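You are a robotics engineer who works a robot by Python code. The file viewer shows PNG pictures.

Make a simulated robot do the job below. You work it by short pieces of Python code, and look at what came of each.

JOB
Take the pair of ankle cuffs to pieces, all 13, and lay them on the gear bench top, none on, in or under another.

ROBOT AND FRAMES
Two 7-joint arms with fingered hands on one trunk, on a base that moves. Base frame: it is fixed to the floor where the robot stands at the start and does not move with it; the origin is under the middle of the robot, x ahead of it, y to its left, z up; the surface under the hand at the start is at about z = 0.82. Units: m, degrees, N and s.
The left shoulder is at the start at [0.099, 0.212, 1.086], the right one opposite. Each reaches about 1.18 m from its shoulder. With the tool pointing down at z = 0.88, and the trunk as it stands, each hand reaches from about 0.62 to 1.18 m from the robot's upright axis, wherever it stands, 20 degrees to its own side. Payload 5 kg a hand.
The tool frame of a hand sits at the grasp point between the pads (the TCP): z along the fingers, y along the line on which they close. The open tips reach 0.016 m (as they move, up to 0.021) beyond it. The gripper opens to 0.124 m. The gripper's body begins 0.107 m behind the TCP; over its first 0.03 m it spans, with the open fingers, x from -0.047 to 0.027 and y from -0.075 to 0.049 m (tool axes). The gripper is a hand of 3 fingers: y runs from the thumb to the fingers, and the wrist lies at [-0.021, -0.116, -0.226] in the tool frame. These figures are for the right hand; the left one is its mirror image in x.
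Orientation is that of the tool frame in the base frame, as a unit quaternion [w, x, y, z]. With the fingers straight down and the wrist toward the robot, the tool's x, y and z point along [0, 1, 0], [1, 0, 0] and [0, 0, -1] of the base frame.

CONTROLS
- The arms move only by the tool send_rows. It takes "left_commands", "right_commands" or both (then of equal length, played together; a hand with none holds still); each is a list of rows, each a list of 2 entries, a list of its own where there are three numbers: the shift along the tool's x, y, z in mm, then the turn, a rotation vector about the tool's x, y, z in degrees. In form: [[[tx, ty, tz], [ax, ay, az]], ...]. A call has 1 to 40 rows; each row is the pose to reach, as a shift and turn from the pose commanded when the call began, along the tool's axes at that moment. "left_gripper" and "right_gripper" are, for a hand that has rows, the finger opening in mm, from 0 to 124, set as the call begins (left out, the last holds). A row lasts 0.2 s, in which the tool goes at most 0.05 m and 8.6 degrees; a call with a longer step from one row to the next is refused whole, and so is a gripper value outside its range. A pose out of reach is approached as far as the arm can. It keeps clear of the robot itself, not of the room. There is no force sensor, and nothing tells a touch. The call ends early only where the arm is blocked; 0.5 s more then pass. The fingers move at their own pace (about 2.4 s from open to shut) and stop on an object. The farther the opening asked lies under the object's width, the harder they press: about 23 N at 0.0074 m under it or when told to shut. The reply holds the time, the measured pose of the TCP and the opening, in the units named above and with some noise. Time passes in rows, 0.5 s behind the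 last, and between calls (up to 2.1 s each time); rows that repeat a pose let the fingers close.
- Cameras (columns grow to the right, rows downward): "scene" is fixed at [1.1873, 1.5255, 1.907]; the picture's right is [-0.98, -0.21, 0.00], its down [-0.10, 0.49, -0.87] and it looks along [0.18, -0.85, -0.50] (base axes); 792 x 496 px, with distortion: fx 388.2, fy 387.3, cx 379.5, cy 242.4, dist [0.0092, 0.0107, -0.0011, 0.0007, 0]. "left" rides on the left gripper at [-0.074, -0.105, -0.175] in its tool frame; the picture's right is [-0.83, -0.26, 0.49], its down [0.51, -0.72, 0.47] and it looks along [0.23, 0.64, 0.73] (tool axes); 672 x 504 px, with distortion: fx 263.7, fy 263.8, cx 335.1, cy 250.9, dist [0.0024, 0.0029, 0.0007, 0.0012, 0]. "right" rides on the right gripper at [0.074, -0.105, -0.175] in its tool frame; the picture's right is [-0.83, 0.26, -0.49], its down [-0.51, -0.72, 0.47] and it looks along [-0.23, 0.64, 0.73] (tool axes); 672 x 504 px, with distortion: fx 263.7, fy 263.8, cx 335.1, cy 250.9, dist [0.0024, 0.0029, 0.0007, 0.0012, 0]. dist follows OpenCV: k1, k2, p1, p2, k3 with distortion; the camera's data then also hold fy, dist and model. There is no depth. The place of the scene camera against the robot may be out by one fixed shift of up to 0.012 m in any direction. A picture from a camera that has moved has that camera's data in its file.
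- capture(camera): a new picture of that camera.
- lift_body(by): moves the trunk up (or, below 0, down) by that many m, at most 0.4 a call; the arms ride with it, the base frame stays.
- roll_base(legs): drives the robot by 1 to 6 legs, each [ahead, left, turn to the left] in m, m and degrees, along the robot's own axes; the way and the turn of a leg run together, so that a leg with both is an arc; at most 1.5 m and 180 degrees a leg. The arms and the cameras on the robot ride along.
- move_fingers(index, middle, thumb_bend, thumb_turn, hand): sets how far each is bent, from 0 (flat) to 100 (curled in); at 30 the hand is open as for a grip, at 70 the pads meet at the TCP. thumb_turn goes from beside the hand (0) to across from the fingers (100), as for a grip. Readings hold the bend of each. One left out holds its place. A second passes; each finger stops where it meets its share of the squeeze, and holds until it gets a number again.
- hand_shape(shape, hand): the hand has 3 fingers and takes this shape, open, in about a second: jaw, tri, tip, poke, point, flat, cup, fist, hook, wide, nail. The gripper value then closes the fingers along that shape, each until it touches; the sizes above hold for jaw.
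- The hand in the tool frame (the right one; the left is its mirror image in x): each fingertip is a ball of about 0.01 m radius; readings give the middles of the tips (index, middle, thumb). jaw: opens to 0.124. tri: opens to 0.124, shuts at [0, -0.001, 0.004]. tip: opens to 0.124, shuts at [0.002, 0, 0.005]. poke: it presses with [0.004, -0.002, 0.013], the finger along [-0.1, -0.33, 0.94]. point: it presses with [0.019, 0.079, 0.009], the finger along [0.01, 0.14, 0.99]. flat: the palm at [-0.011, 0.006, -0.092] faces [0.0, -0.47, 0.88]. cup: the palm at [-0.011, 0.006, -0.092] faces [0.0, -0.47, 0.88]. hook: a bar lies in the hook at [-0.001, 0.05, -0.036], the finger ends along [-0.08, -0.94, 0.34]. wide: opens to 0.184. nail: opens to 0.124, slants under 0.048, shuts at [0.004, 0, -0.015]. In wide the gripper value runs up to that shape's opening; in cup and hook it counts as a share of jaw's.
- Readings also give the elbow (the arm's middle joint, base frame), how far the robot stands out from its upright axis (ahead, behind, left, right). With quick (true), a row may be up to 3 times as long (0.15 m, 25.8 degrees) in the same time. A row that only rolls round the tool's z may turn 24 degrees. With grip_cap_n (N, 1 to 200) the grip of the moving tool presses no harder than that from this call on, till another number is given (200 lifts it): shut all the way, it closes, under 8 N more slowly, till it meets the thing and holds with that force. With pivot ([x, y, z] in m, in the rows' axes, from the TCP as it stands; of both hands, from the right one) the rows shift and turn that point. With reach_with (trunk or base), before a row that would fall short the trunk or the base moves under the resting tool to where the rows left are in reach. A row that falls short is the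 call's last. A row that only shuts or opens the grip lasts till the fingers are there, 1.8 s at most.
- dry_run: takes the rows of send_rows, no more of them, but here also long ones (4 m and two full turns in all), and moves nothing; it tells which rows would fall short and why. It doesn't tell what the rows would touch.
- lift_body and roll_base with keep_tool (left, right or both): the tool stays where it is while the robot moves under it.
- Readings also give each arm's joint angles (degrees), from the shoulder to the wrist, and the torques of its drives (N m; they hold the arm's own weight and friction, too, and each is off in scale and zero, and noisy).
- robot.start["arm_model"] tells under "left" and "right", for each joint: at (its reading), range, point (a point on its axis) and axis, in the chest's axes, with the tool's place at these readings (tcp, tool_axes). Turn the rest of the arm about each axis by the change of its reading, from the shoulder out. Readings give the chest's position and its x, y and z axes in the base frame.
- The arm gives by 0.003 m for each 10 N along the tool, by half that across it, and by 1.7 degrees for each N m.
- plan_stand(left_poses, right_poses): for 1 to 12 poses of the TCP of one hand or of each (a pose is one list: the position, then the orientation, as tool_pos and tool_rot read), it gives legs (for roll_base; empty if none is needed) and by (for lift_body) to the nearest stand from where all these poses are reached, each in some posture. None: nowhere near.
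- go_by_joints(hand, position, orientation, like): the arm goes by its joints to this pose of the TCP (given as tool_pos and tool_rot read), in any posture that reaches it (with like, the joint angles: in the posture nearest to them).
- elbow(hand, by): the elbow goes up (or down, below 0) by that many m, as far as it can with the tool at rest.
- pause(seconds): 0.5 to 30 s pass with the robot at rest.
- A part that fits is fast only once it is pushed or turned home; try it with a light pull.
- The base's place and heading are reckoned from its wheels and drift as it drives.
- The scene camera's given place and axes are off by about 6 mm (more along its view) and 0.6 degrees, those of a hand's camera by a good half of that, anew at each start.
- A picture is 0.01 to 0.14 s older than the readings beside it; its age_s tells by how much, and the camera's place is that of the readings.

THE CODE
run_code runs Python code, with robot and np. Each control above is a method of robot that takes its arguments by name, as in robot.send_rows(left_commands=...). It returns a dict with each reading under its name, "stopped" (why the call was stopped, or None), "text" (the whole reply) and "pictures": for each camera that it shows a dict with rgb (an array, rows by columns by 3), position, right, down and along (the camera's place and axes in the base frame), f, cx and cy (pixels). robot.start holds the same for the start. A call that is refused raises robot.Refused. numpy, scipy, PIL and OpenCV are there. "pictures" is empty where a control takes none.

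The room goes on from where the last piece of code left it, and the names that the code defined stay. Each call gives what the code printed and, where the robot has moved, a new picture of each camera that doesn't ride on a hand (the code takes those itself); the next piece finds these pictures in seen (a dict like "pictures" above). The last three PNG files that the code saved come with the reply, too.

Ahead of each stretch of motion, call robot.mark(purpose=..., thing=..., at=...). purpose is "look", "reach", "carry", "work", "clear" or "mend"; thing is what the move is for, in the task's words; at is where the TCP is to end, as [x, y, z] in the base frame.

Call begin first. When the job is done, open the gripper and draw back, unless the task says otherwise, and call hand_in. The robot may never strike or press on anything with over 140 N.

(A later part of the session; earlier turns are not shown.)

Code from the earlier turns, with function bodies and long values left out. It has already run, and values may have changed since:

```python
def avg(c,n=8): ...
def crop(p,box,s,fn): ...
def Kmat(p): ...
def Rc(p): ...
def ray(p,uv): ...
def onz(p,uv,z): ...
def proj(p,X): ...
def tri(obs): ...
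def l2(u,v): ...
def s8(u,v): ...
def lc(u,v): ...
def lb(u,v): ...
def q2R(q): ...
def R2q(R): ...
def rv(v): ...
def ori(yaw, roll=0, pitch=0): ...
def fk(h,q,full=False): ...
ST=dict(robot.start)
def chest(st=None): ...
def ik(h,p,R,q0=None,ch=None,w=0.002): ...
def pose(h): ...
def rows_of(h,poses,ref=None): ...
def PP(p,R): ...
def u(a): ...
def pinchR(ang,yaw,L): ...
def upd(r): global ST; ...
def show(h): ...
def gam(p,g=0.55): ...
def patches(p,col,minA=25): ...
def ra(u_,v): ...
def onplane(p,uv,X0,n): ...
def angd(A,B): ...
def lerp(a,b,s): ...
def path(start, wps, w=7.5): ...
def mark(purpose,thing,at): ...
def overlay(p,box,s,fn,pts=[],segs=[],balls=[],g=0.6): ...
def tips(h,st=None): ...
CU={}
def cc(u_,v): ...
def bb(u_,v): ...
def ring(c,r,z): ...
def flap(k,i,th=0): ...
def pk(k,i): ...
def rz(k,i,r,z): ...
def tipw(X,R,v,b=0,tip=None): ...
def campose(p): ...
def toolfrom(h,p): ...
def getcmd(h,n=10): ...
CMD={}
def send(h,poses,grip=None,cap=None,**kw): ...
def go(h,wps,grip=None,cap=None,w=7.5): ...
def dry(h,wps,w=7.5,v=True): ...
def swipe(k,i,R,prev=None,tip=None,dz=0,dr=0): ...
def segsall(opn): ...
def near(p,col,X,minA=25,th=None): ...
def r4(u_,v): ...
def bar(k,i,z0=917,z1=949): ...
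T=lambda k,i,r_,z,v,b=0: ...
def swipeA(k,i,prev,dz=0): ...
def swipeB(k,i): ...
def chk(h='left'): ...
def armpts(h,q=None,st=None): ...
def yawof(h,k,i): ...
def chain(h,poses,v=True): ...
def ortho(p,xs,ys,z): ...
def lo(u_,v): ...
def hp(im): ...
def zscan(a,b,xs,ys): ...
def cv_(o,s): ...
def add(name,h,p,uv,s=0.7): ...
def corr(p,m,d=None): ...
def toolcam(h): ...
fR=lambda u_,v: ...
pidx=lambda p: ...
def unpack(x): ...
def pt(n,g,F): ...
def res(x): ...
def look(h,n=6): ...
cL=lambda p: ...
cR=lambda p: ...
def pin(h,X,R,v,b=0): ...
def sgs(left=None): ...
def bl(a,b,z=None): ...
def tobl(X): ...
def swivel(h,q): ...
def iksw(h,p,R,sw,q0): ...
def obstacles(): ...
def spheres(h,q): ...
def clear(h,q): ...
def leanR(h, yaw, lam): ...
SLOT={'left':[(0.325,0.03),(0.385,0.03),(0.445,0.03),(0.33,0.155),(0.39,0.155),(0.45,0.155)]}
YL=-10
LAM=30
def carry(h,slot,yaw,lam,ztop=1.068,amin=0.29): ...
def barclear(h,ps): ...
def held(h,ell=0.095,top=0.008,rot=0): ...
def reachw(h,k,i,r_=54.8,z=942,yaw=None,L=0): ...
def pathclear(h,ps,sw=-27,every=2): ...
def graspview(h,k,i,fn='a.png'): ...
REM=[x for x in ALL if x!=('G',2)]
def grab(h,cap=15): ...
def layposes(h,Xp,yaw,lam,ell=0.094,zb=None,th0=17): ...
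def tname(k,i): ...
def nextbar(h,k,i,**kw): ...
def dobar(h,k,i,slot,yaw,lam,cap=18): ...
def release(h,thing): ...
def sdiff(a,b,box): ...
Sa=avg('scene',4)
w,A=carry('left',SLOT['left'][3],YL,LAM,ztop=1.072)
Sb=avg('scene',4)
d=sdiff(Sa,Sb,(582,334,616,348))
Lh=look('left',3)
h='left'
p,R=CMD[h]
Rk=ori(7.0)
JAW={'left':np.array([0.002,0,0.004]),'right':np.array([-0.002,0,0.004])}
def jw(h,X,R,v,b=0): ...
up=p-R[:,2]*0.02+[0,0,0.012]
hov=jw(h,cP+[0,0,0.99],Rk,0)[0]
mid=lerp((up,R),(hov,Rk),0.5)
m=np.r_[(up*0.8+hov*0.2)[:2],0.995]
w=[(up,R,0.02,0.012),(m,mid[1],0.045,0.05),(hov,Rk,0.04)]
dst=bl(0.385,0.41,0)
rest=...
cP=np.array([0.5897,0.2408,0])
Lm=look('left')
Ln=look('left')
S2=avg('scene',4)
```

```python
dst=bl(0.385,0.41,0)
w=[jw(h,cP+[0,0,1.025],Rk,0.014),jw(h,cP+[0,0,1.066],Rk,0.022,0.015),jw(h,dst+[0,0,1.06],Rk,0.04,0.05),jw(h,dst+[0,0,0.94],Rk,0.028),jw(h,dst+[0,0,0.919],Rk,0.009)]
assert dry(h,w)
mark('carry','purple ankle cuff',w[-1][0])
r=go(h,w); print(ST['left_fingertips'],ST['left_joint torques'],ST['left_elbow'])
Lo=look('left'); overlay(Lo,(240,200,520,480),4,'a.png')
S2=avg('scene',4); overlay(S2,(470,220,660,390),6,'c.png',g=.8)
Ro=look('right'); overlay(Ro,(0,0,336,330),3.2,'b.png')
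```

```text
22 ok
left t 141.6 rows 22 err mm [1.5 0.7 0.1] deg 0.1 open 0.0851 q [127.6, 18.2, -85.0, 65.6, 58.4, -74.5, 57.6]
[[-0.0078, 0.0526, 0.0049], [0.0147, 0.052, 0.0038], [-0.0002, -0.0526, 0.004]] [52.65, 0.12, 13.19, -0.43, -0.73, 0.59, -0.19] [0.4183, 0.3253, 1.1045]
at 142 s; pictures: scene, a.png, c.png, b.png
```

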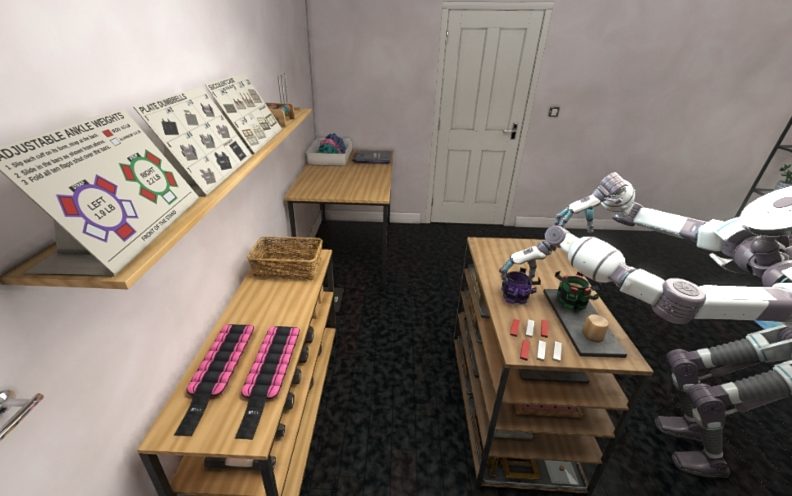

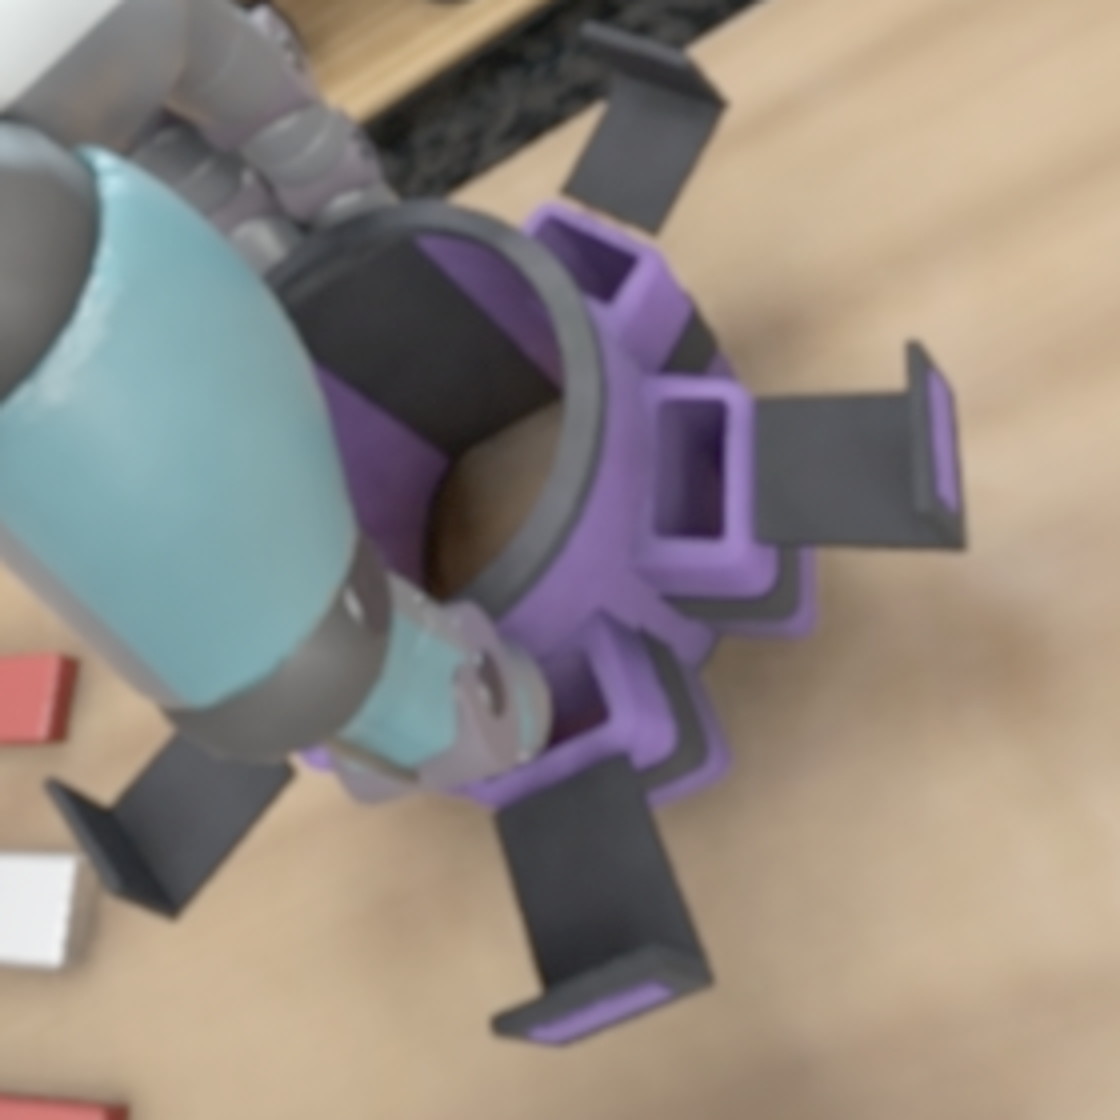

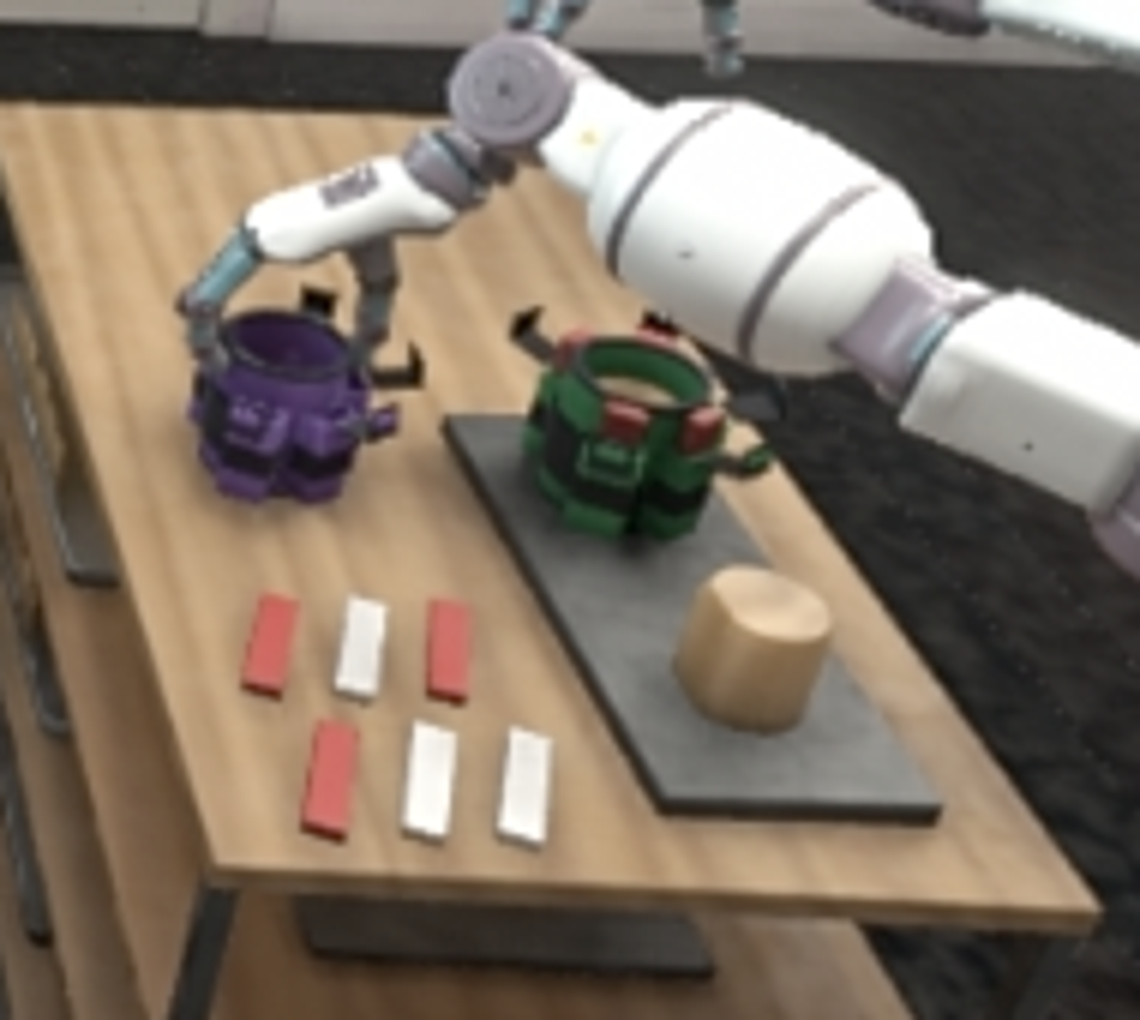

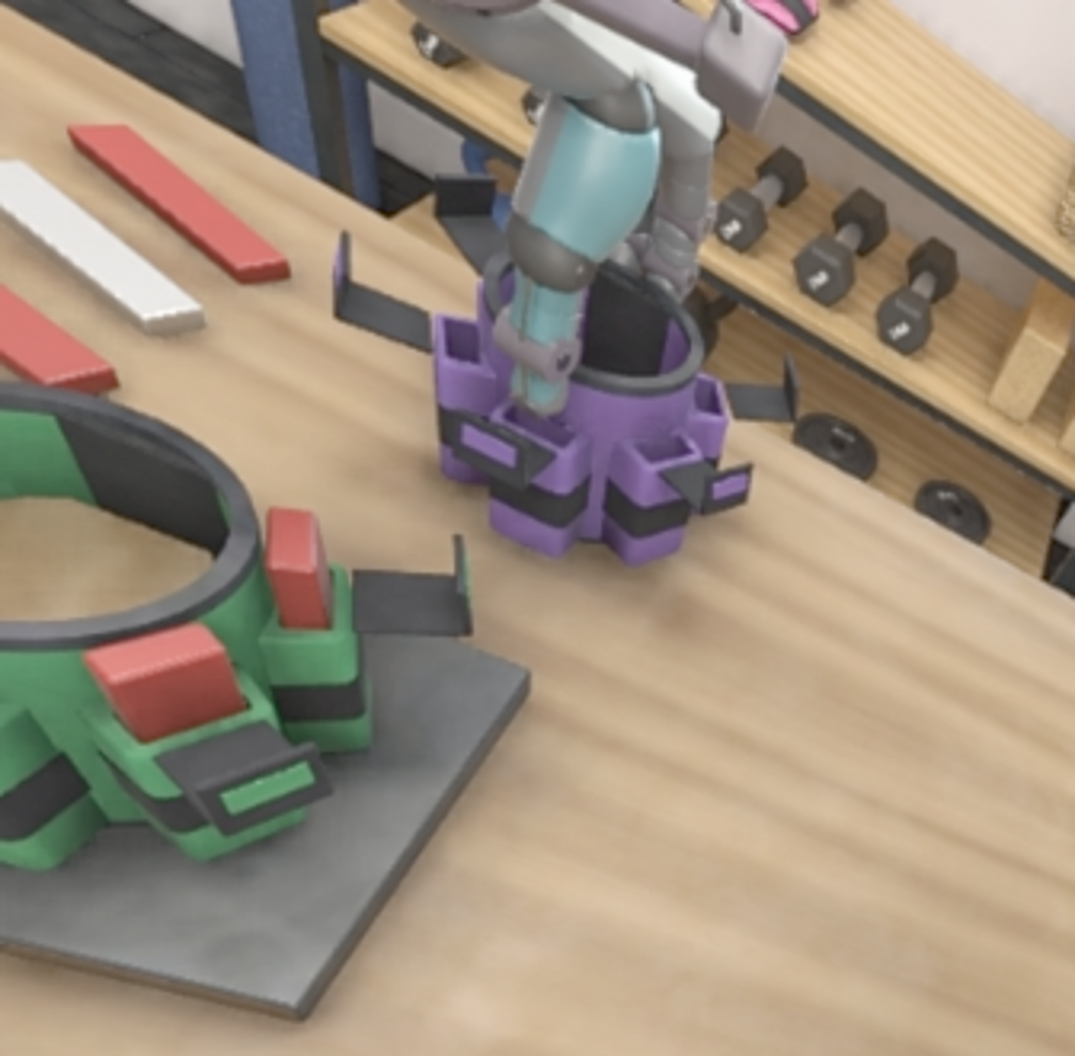

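```python
p,R=CMD['left']; park=np.array([0.62,0.45,1.08])
mark('clear','purple ankle cuff',park)
r=send('left',[CMD['left']],grip=112); print(ST['left_fingertips'])
assert ST['left_opening']>0.10
w=[(p+[0,0,0.05],R,0.02),(p+[-0.01,0.02,0.10],R,0.035,0.03),(park,ori(0),0.045)]
assert dry('left',w); r=go('left',w)
Lp=look('left'); overlay(Lp,(300,50,672,450),2.8,'a.png',segs=sgs(REM))
PC=np.r_[dst[:2],0]
def obstacles():
    O=[]
    O+=ring(CU['G'],0.047,0.952)[::3]
    for i in range(5): O+=[x for s_ in flap('G',i,80)+bar('G',i,919,951) for x in s_]
    sh=PC-np.r_[CU['P'][:2],0.02]
    O+=[x+sh for x in ring(CU['P'],0.047,0.952)[::3]]+[x+sh for i in range(5) for s_ in flap('P',i,80) for x in s_]
    O+=ring(CU['P'],0.038,0.922)[::6]
    return np.array(O)
CMD['right']=getcmd('right'); print(CMD['right'][0],pose('right')[0])
for i in [4,3,1,0]:
    for L in [0,12]:
        a=pk('G',i)[2]; Rk=pinchR(a,yawof('right','G',i),L)
        print(i,L,round(yawof('right','G',i)),chain('right',[(rz('G',i,55,1000),Rk),(rz('G',i,55,946),Rk),(rz('G',i,55,1078),Rk)])[:260])
```

```text
left t 143.0 rows 1 err mm [1.5 0.7 0.4] deg 0.1 open 0.1113 q [127.6, 18.2, -85.0, 65.6, 58.4, -74.5, 57.6]
[[-0.0094, 0.0662, 0.0052], [0.0165, 0.0652, 0.0049], [0.0002, -0.0677, 0.0039]]
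16 ok
left t 147.2 rows 16 err mm [-1.2 -1.2 -1.1] deg 0.3 open 0.1114 q [134.6, 71.2, -74.4, 100.5, 78.9, -80.3, 29.4]
cmd fit 10 0.0009968117930324594
[ 0.593  -0.2698  1.0523] [ 0.5917 -0.2693  1.0529]
4 0 39 ok
4 12 39 ok
3 0 -21 ok
3 12 -21 ok
1 0 39 ok
1 12 39 ok
0 0 -21 ok
0 12 -21 ok
at 147 s; pictures: scene, a.png
```

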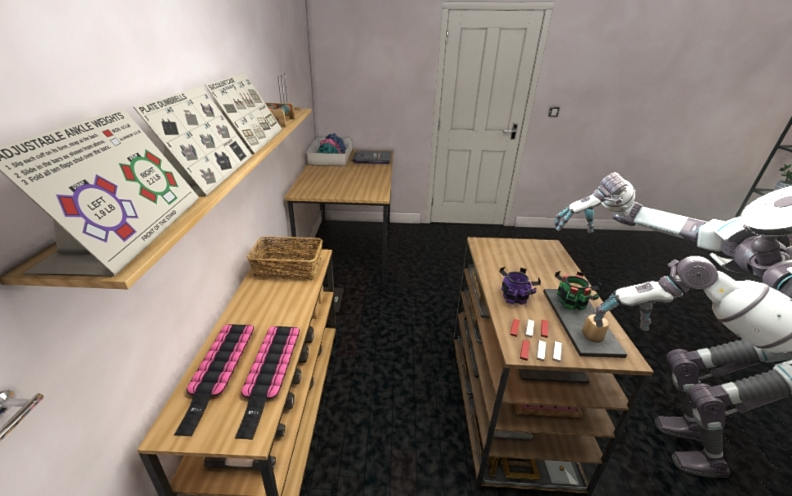

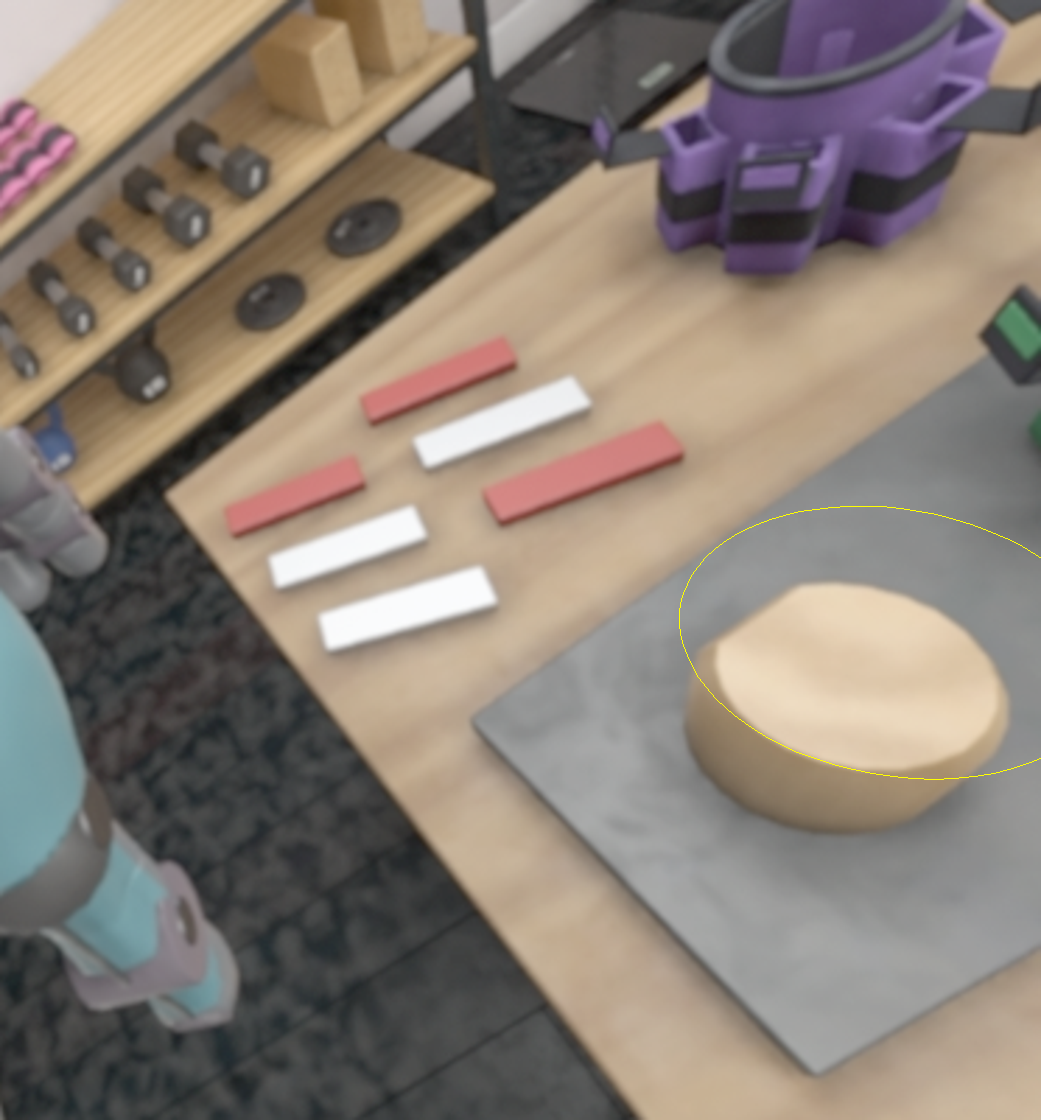

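```python
h='right'; SLOT['right']=[(0.30,0.66),(0.24,0.66),(0.18,0.66),(0.12,0.66)]; YR=8.5
Rk=ori(yawof(h,'G',3)); X=rz('G',3,55,942)
w=[pin(h,X+[0,-0.01,0.07],Rk,0.04,0.03),pin(h,X+[0,0,0.028],Rk,0.02)]
assert dry(h,w)
for sl in SLOT[h]:
    pre,R,d,A=layposes(h,bl(*sl),YR,-LAM); print(sl,chain(h,[(pre+[0,0,0.12],R),(pre,R),A[3][:2],A[-1][:2]])[:200])
mark('reach',tname('G',3),pin(h,X,Rk,0)[0])
r=upd(robot.hand_shape(shape='tip',hand='right'))
r=go(h,w,grip=42); print(ST['right_fingertips'])
def sgs(left=None): return [s for (k,i) in (left or []) for s in bar(k,i,919,950)]+[ring(CU['G'],0.046,0.950)]
Rq=look(h); overlay(Rq,(200,220,420,440),5,'a.png',segs=sgs(REM),balls=[(t,0.01) for t in tips(h)])
```

```text
9 ok
(0.3, 0.66) ok
(0.24, 0.66) ok
(0.18, 0.66) ok
(0.12, 0.66) ok
right t 150.6 rows 9 err mm [ 2.9  2.4 -0.2] deg 0.3 open 0.0404 q [132.2, 29.9, -85.1, 109.2, -119.1, 101.0, -85.0]
[[0.0021, 0.0297, 0.0044], [-0.0133, -0.0038, -0.0568], [0.0, -0.0321, 0.0041]]
at 151 s; pictures: scene, a.png
```

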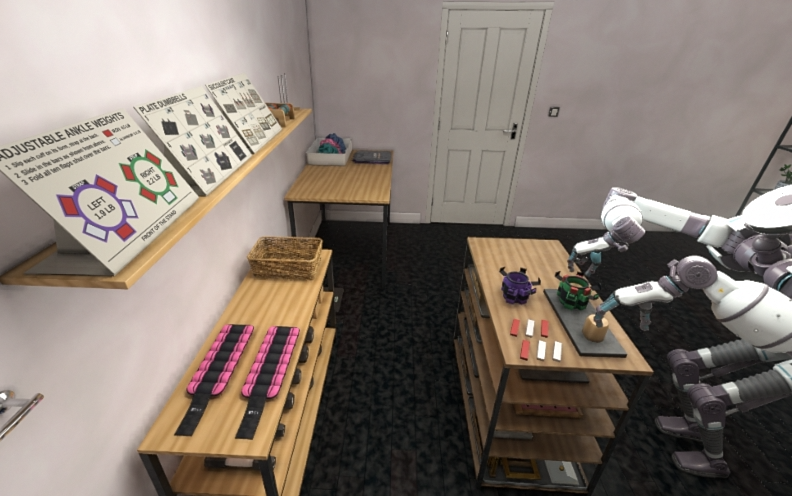

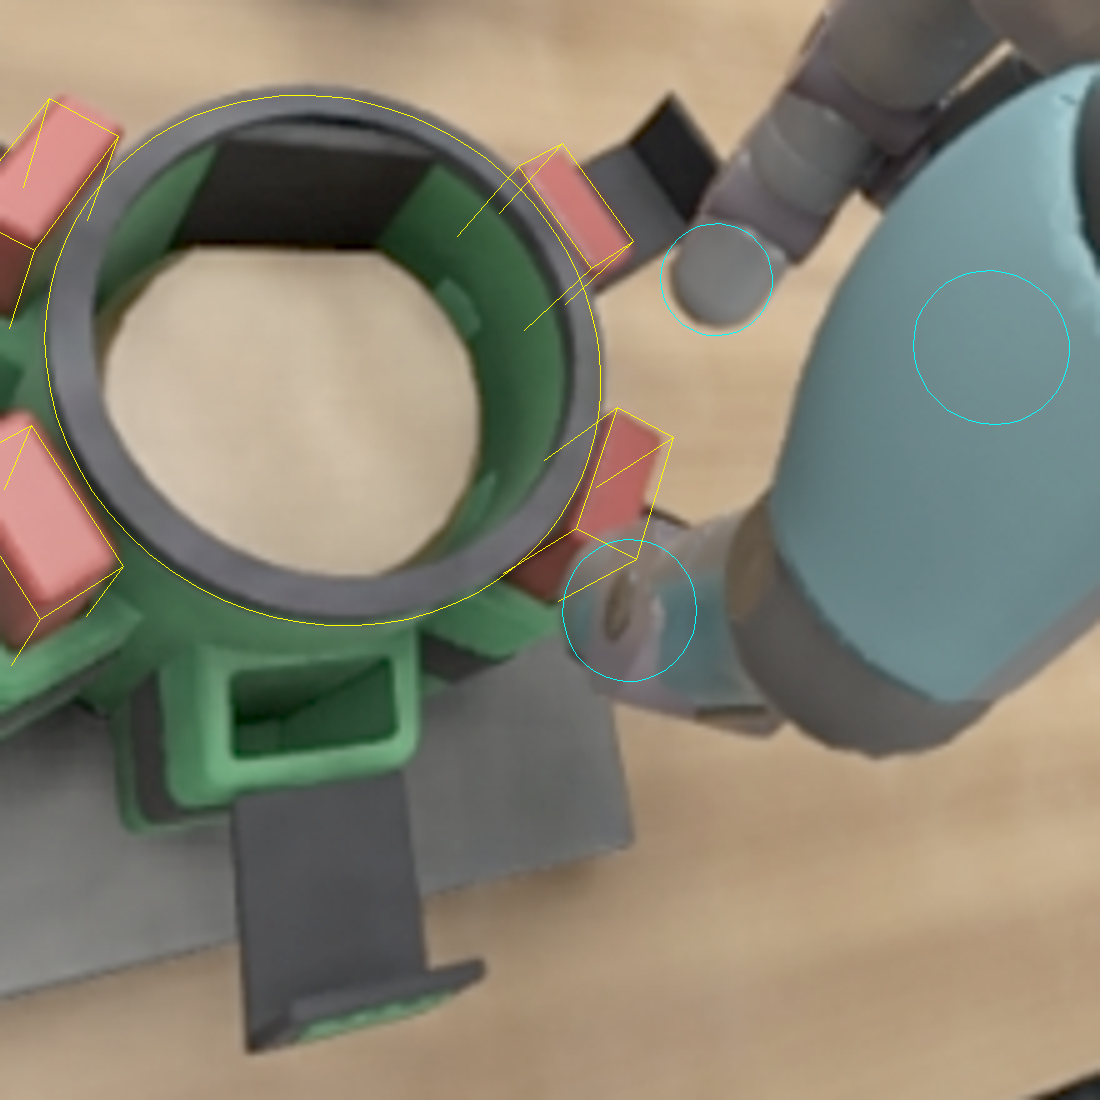

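```python
CU['G'][:2]+=[0.001,0]
print(toolfrom('right',Rq['raw'])[0]-CMD[h][0])
X=rz('G',3,55,942)
r=go(h,[pin(h,X-[0.0015,0.001,0],Rk,0.011)])
p=graspview(h,'G',3); print(toolfrom('right',p['raw'])[0]-CMD[h][0])
w,A=carry(h,SLOT[h][0],YR,-LAM,ztop=1.072); print(dry(h,w+A)); ps=path(CMD[h],w+A)
print(barclear(h,ps));print(pathclear(h,ps),swivel(h,ST['right_joint angles']))
```

```text
[ 0.0027  0.0019 -0.0001]
right t 151.7 rows 4 err mm [ 1.7 -0.9 -0.3] deg 0.3 open 0.0401 q [130.4, 30.4, -86.3, 110.2, -121.0, 99.8, -83.9]
tips r,t,z [array([ 56.2,  32.1, 941.5]), array([ 58.1, -29.8, 941.8])]
[ 0.0019 -0.0005 -0.0001]
26 ok
True
[27, 11, 4, 11, 4, 12, 12, 23, 24, 34, 63, 95, 107, 106, 115, 128, 139, 151, 166, 182, 197, 212, 221, 229, 236, 241]
[('thumb', 45, 8), ('thumb', 76, 26), ('thumb', 108, 55), ('thumb', 156, 102), ('thumb', 165, 115), ('thumb', 178, 130), ('kn', 183, 113), ('kn', 130, 70), ('kn', 113, 70), ('kn', 134, 97), ('kn', 155, 127), ('kn', 167, 148), ('kn', 172, 161)] -0.4932653164016262
at 152 s; pictures: scene, a.png
```

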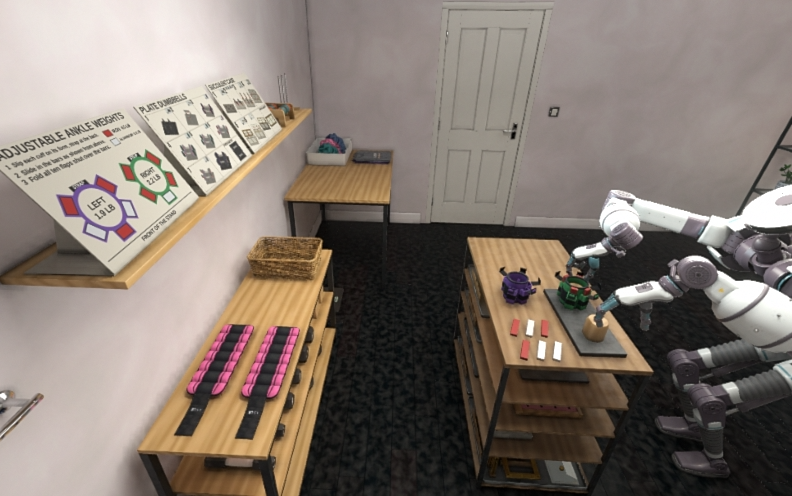

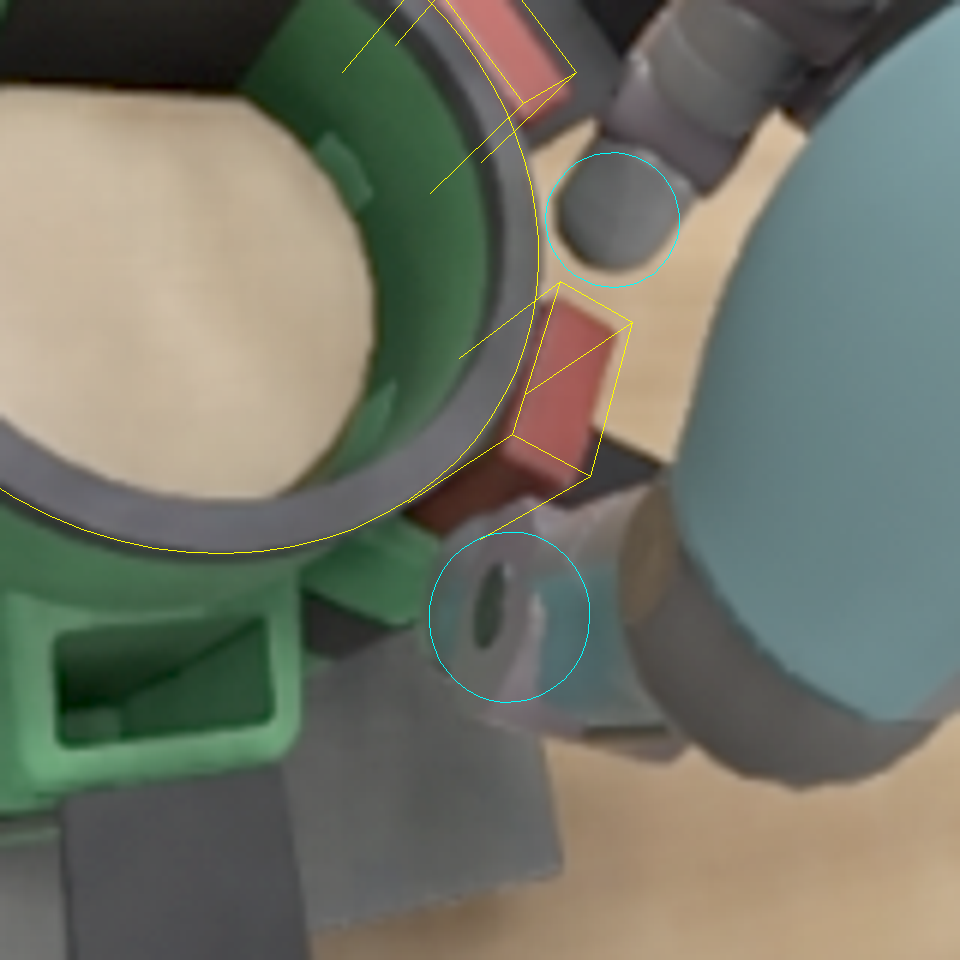

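```python
CU['G'][:2]-=[0.001,0]
p,R=CMD[h]; e=pk('G',3)[1]
r=send(h,[(p-e*0.003,R)]*2,grip=0,cap=18); print(ST['right_fingertips'])
if ST['right_opening']>0.026: r=send(h,[CMD[h]],grip=0,cap=18); print(ST['right_fingertips'])
assert 0.018<ST[h+'_opening']<0.026
p=graspview(h,'G',3,'c.png')
w,A=carry(h,SLOT[h][0],YR,-LAM,ztop=1.072)
mark('carry',tname('G',3),A[-1][0])
r=go(h,w); REM.remove(('G',3)); print(ST['right_fingertips'])
Rq=look(h); overlay(Rq,(212,240,392,400),6,'a.png',segs=held(h))
```

```text
right t 152.6 rows 2 err mm [ 0.8 -1.3 -0.6] deg 0.3 open 0.0232 q [130.4, 30.1, -86.3, 110.0, -121.0, 99.8, -83.9]
[[0.0015, 0.0205, 0.0047], [-0.0133, -0.0038, -0.0568], [0.0006, -0.025, 0.0045]]
tips r,t,z [array([ 54.1,  23.1, 940.9]), array([ 54.8, -22.4, 941.1])]
right t 156.5 rows 17 err mm [ 2.2  0.1 -1.8] deg 0.1 open 0.0194 q [114.7, 42.1, -69.3, 78.0, -93.1, 55.4, -146.9]
[[0.0024, 0.0177, 0.0046], [-0.0131, -0.0017, -0.0705], [0.0001, -0.0231, 0.0044]]
at 156 s; pictures: scene, c.png, a.png
```

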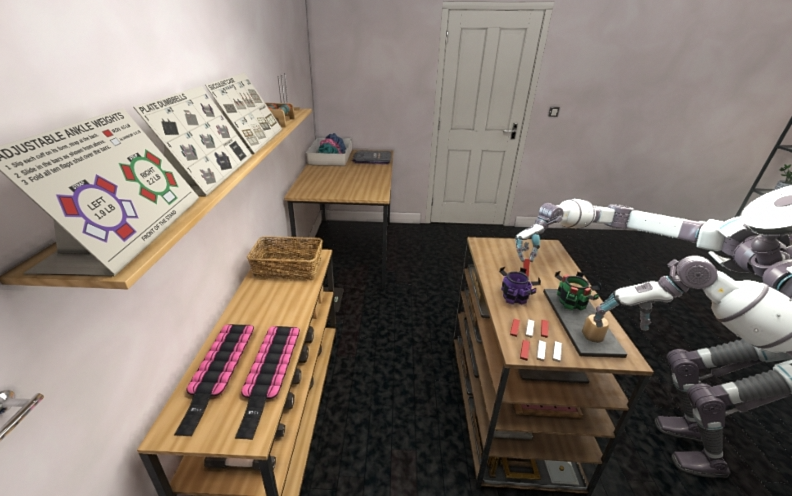

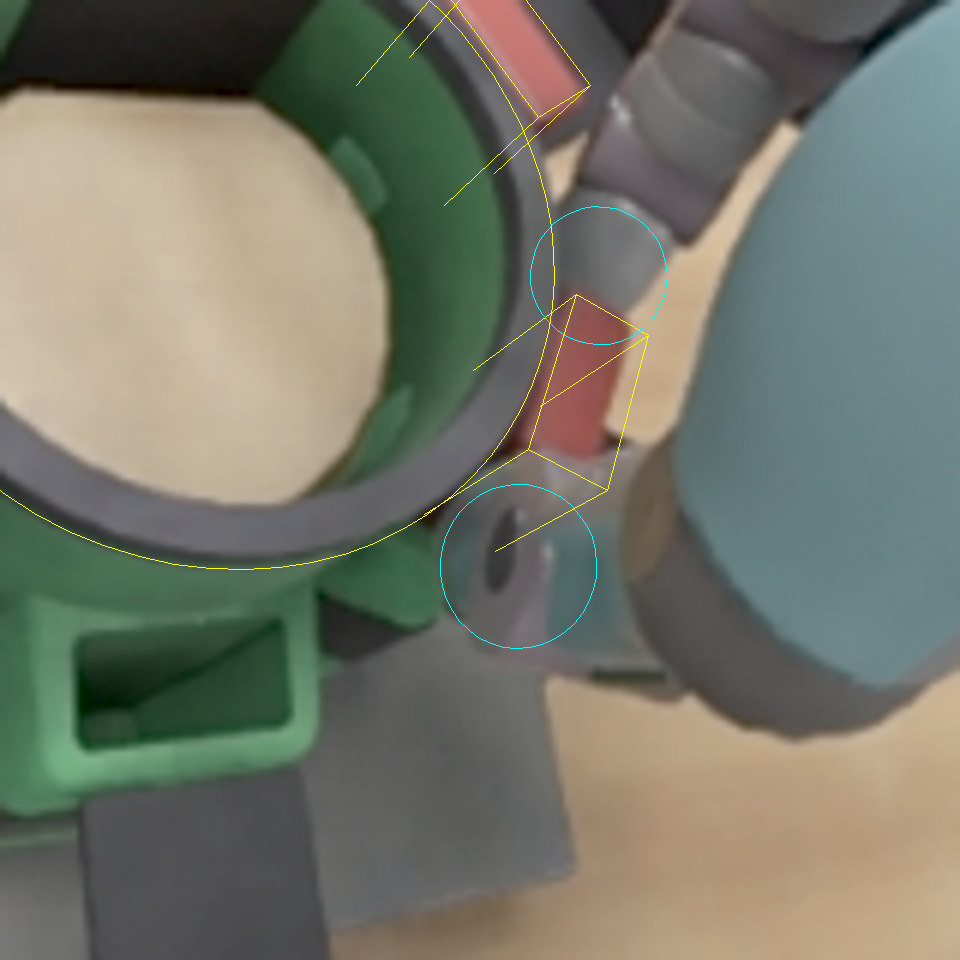

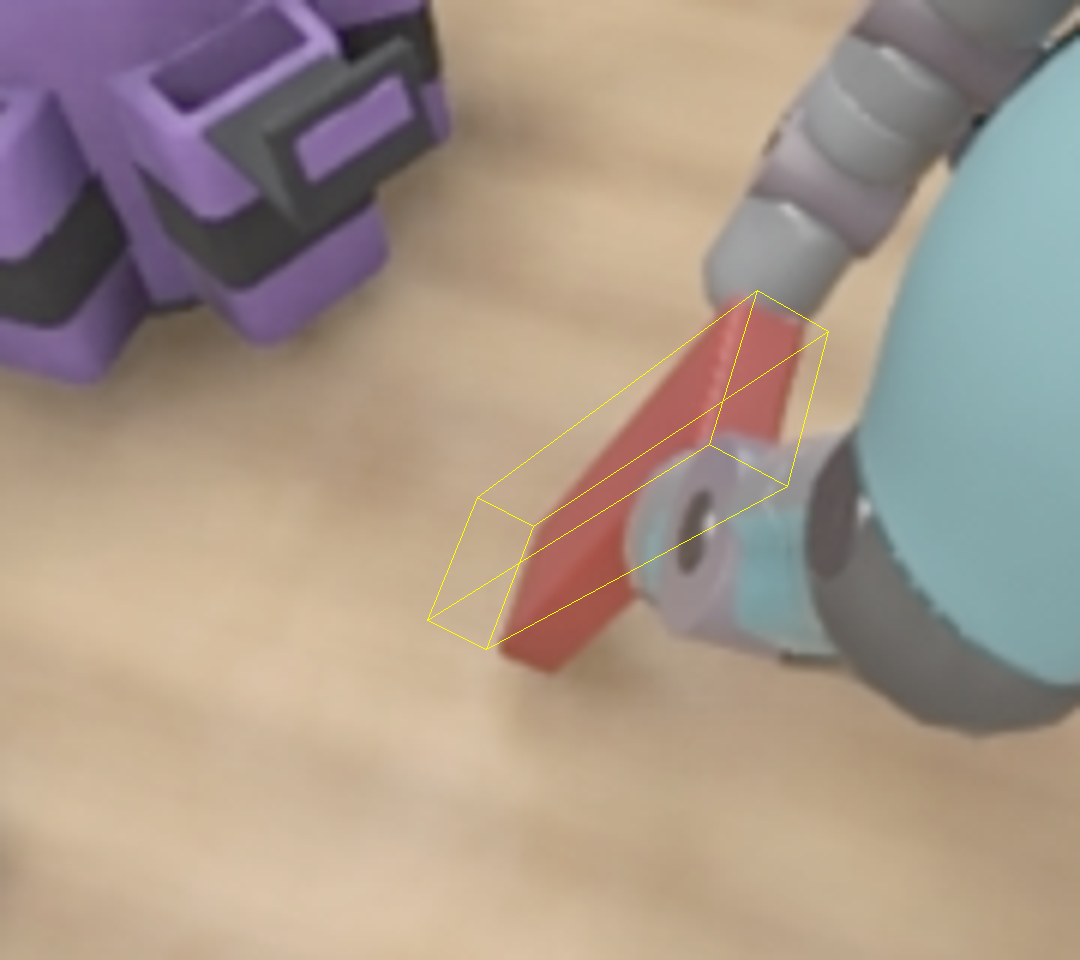

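```python
ZB=0.8225
A=layposes(h,bl(*SLOT[h][0]),YR,-LAM)[3]
r=go(h,A); print(ST['right_fingertips'],tips(h))
p=look(h,3); overlay(p,(112,170,392,440),3,'b.png')
assert 0.010<ST[h+'_opening']<0.028
release(h,tname('G',3))
CU['G'][:2]+=[0,0.0007]
BIAS={'left':np.zeros(3),'right':np.array([-0.0015,0,0.0005])}
_reachw=reachw
def reachw(h,k,i,**kw):
    w=_reachw(h,k,i,**kw); return w[:2]+[(x[0]+BIAS[h],)+tuple(x[1:]) for x in w[2:]]
nextbar(h,'G',4,r_=54.5)
w,A=carry(h,SLOT[h][1],YR,-LAM,ztop=1.072); print(dry(h,w+A)); ps=path(CMD[h],w+A)
print(barclear(h,ps));print(pathclear(h,ps))
```

```text
right t 159.0 rows 11 err mm [0.3 0.5 0.6] deg 0.3 open 0.019 q [107.2, 44.8, -67.2, 70.7, -87.2, 51.4, -161.4]
[[0.0016, 0.0166, 0.0058], [-0.0131, -0.0017, -0.0705], [0.001, -0.0208, 0.0037]] [array([ 0.8269, -0.2373,  0.8323]), array([ 0.8163, -0.2906,  0.8907]), array([ 0.7901, -0.2443,  0.8338])]
right t 160.7 rows 1 err mm [0.2 0.3 1. ] deg 0.3 open 0.0423 q [107.3, 44.8, -67.3, 70.7, -87.4, 51.5, -161.3]
14 ok
[('kn', 177, 164), ('kn', 168, 137), ('kn', 160, 108), ('thumb', 132, 80), ('thumb', 94, 37), ('thumb', 67, 17), ('thumb', 42, 6)]
right t 164.0 rows 14 err mm [-0.3  0.2  0.6] deg 0.3 open 0.0393 q [122.9, 36.0, -77.0, 99.7, -105.6, 67.6, -154.8]
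tips r,t,z [array([ 53.9,  28.8, 942. ]), array([ 54.4, -29.2, 943.2])]
26 ok
True
[27, 11, 3, 13, 2, 16, 8, 22, 23, 32, 54, 72, 74, 77, 92, 104, 117, 130, 146, 163, 179, 195, 204, 212, 220, 224]
[('thumb', 45, 6), ('thumb', 75, 24), ('thumb', 106, 52), ('thumb', 151, 97), ('thumb', 170, 113), ('thumb', 188, 135), ('thumb', 176, 120), ('kn', 141, 91), ('kn', 135, 97), ('kn', 154, 121), ('kn', 172, 145), ('kn', 182, 163), ('kn', 186, 174)]
at 164 s; pictures: scene, b.png, a.png, c.png
```

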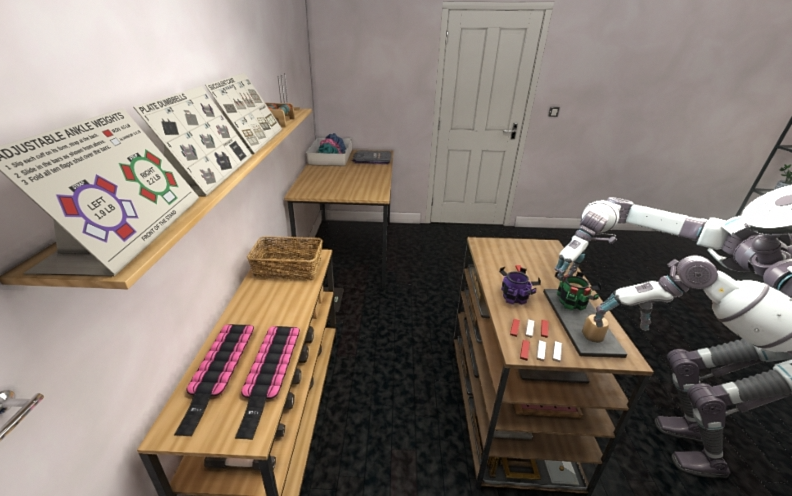

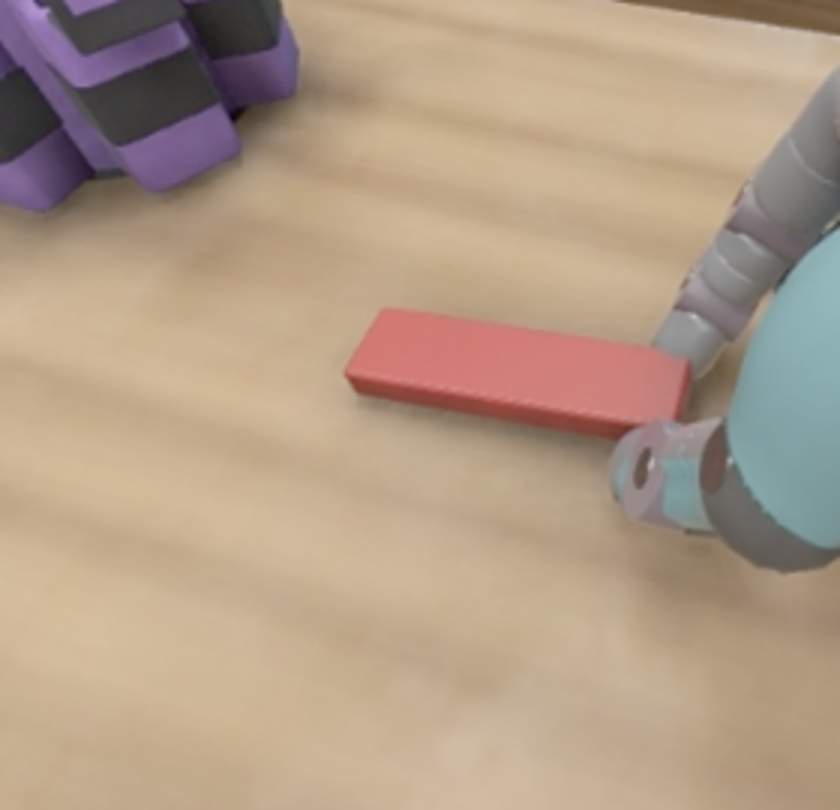

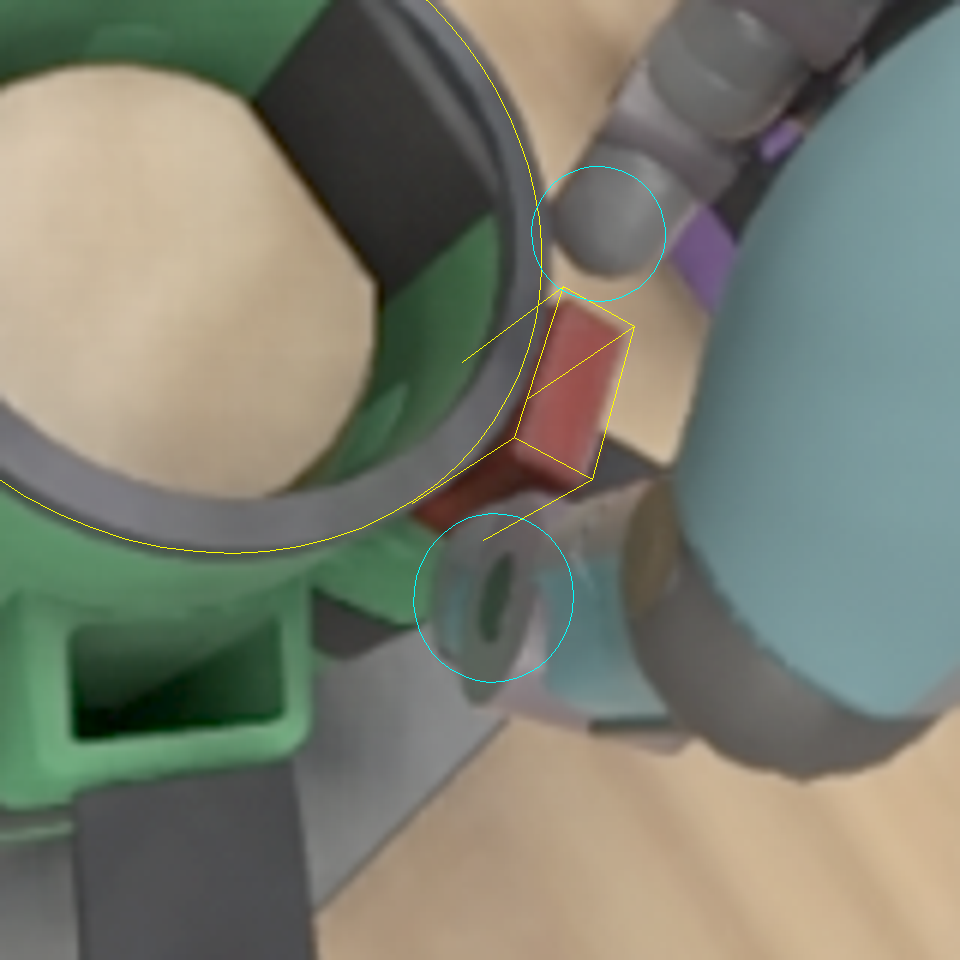

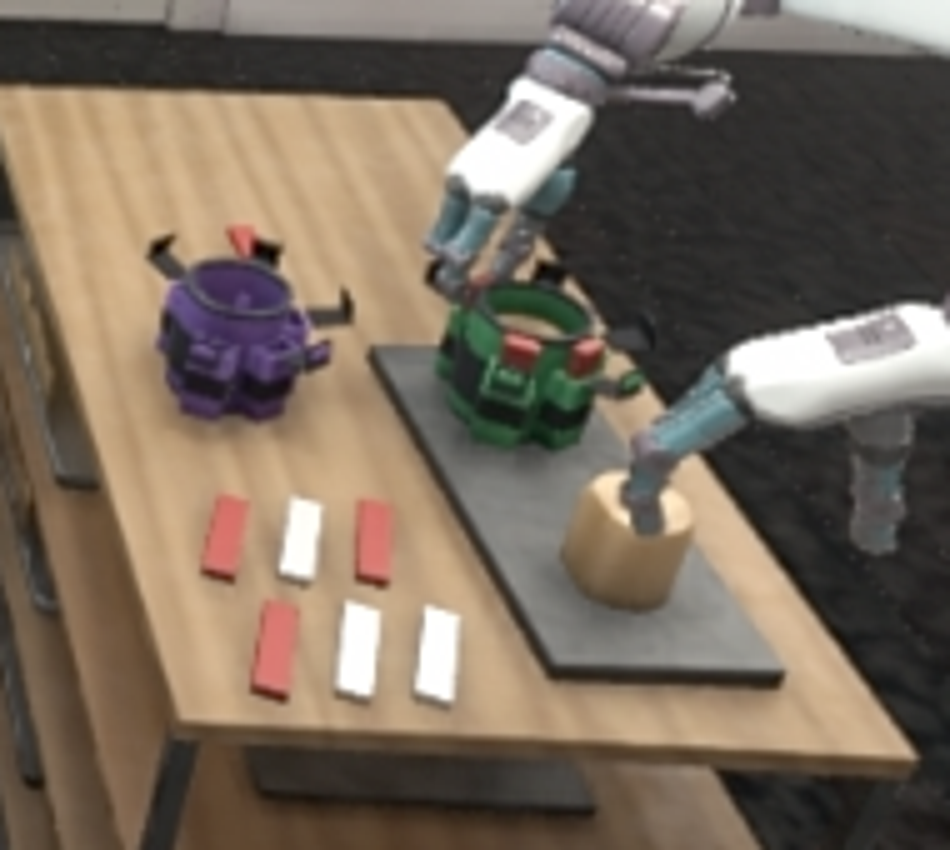

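```python
dobar(h,'G',4,SLOT[h][1],YR,-LAM,18)
nextbar(h,'G',0,r_=54.3)
w,A=carry(h,SLOT[h][2],YR,-LAM,ztop=1.072); print(dry(h,w+A)); ps=path(CMD[h],w+A)
print(barclear(h,ps));print(pathclear(h,ps))
```

```text
26 ok
right t 165.3 rows 1 err mm [-0.5  0.1  0.2] deg 0.2 open 0.0224 q [122.9, 36.0, -77.0, 99.7, -105.6, 67.6, -154.8]
[[0.0013, 0.0174, 0.0039], [-0.0128, -0.0034, -0.0603], [0.0002, -0.0231, 0.0025]]
right t 171.0 rows 26 err mm [-0.4 -0.1  1.6] deg 0.3 open 0.0212 q [104.8, 52.6, -67.1, 83.5, -89.3, 49.7, -155.3]
[[0.0013, 0.0174, 0.0039], [-0.0122, -0.0022, -0.0707], [0.0008, -0.0215, 0.0031]] [0.2489, -0.5742, 0.9948] ('kn', 188)
right t 172.7 rows 1 err mm [-0.3 -0.1  1.6] deg 0.2 open 0.0426 q [104.9, 52.6, -67.2, 83.4, -89.4, 49.8, -155.3]
15 ok
[('kn', 191, 177), ('kn', 180, 150), ('thumb', 153, 122), ('thumb', 102, 54), ('thumb', 83, 30), ('thumb', 83, 30), ('thumb', 52, 5), ('thumb', 35, 6)]
right t 176.1 rows 15 err mm [ 0.7 -0.3 -1.8] deg 0.4 open 0.0403 q [128.9, 17.2, -84.9, 97.4, -123.5, 100.9, -84.5]
tips r,t,z [array([ 53.2, -30.4, 940.1]), array([ 52. ,  29.4, 941.4])]
27 ok
True
[27, 11, 4, 12, 3, 14, 9, 21, 20, 20, 21, 39, 63, 68, 70, 85, 98, 111, 124, 141, 159, 176, 192, 201, 210, 217, 222]
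[('thumb', 44, 3), ('thumb', 75, 23), ('thumb', 106, 53), ('thumb', 153, 99), ('thumb', 163, 109), ('thumb', 163, 113), ('thumb', 186, 139), ('thumb', 156, 118), ('thumb', 139, 112), ('thumb', 159, 135), ('thumb', 185, 165), ('kn', 207, 187), ('kn', 212, 198), ('kn', 214, 206)]
at 176 s; pictures: scene, b.png, a.png, c.png
```

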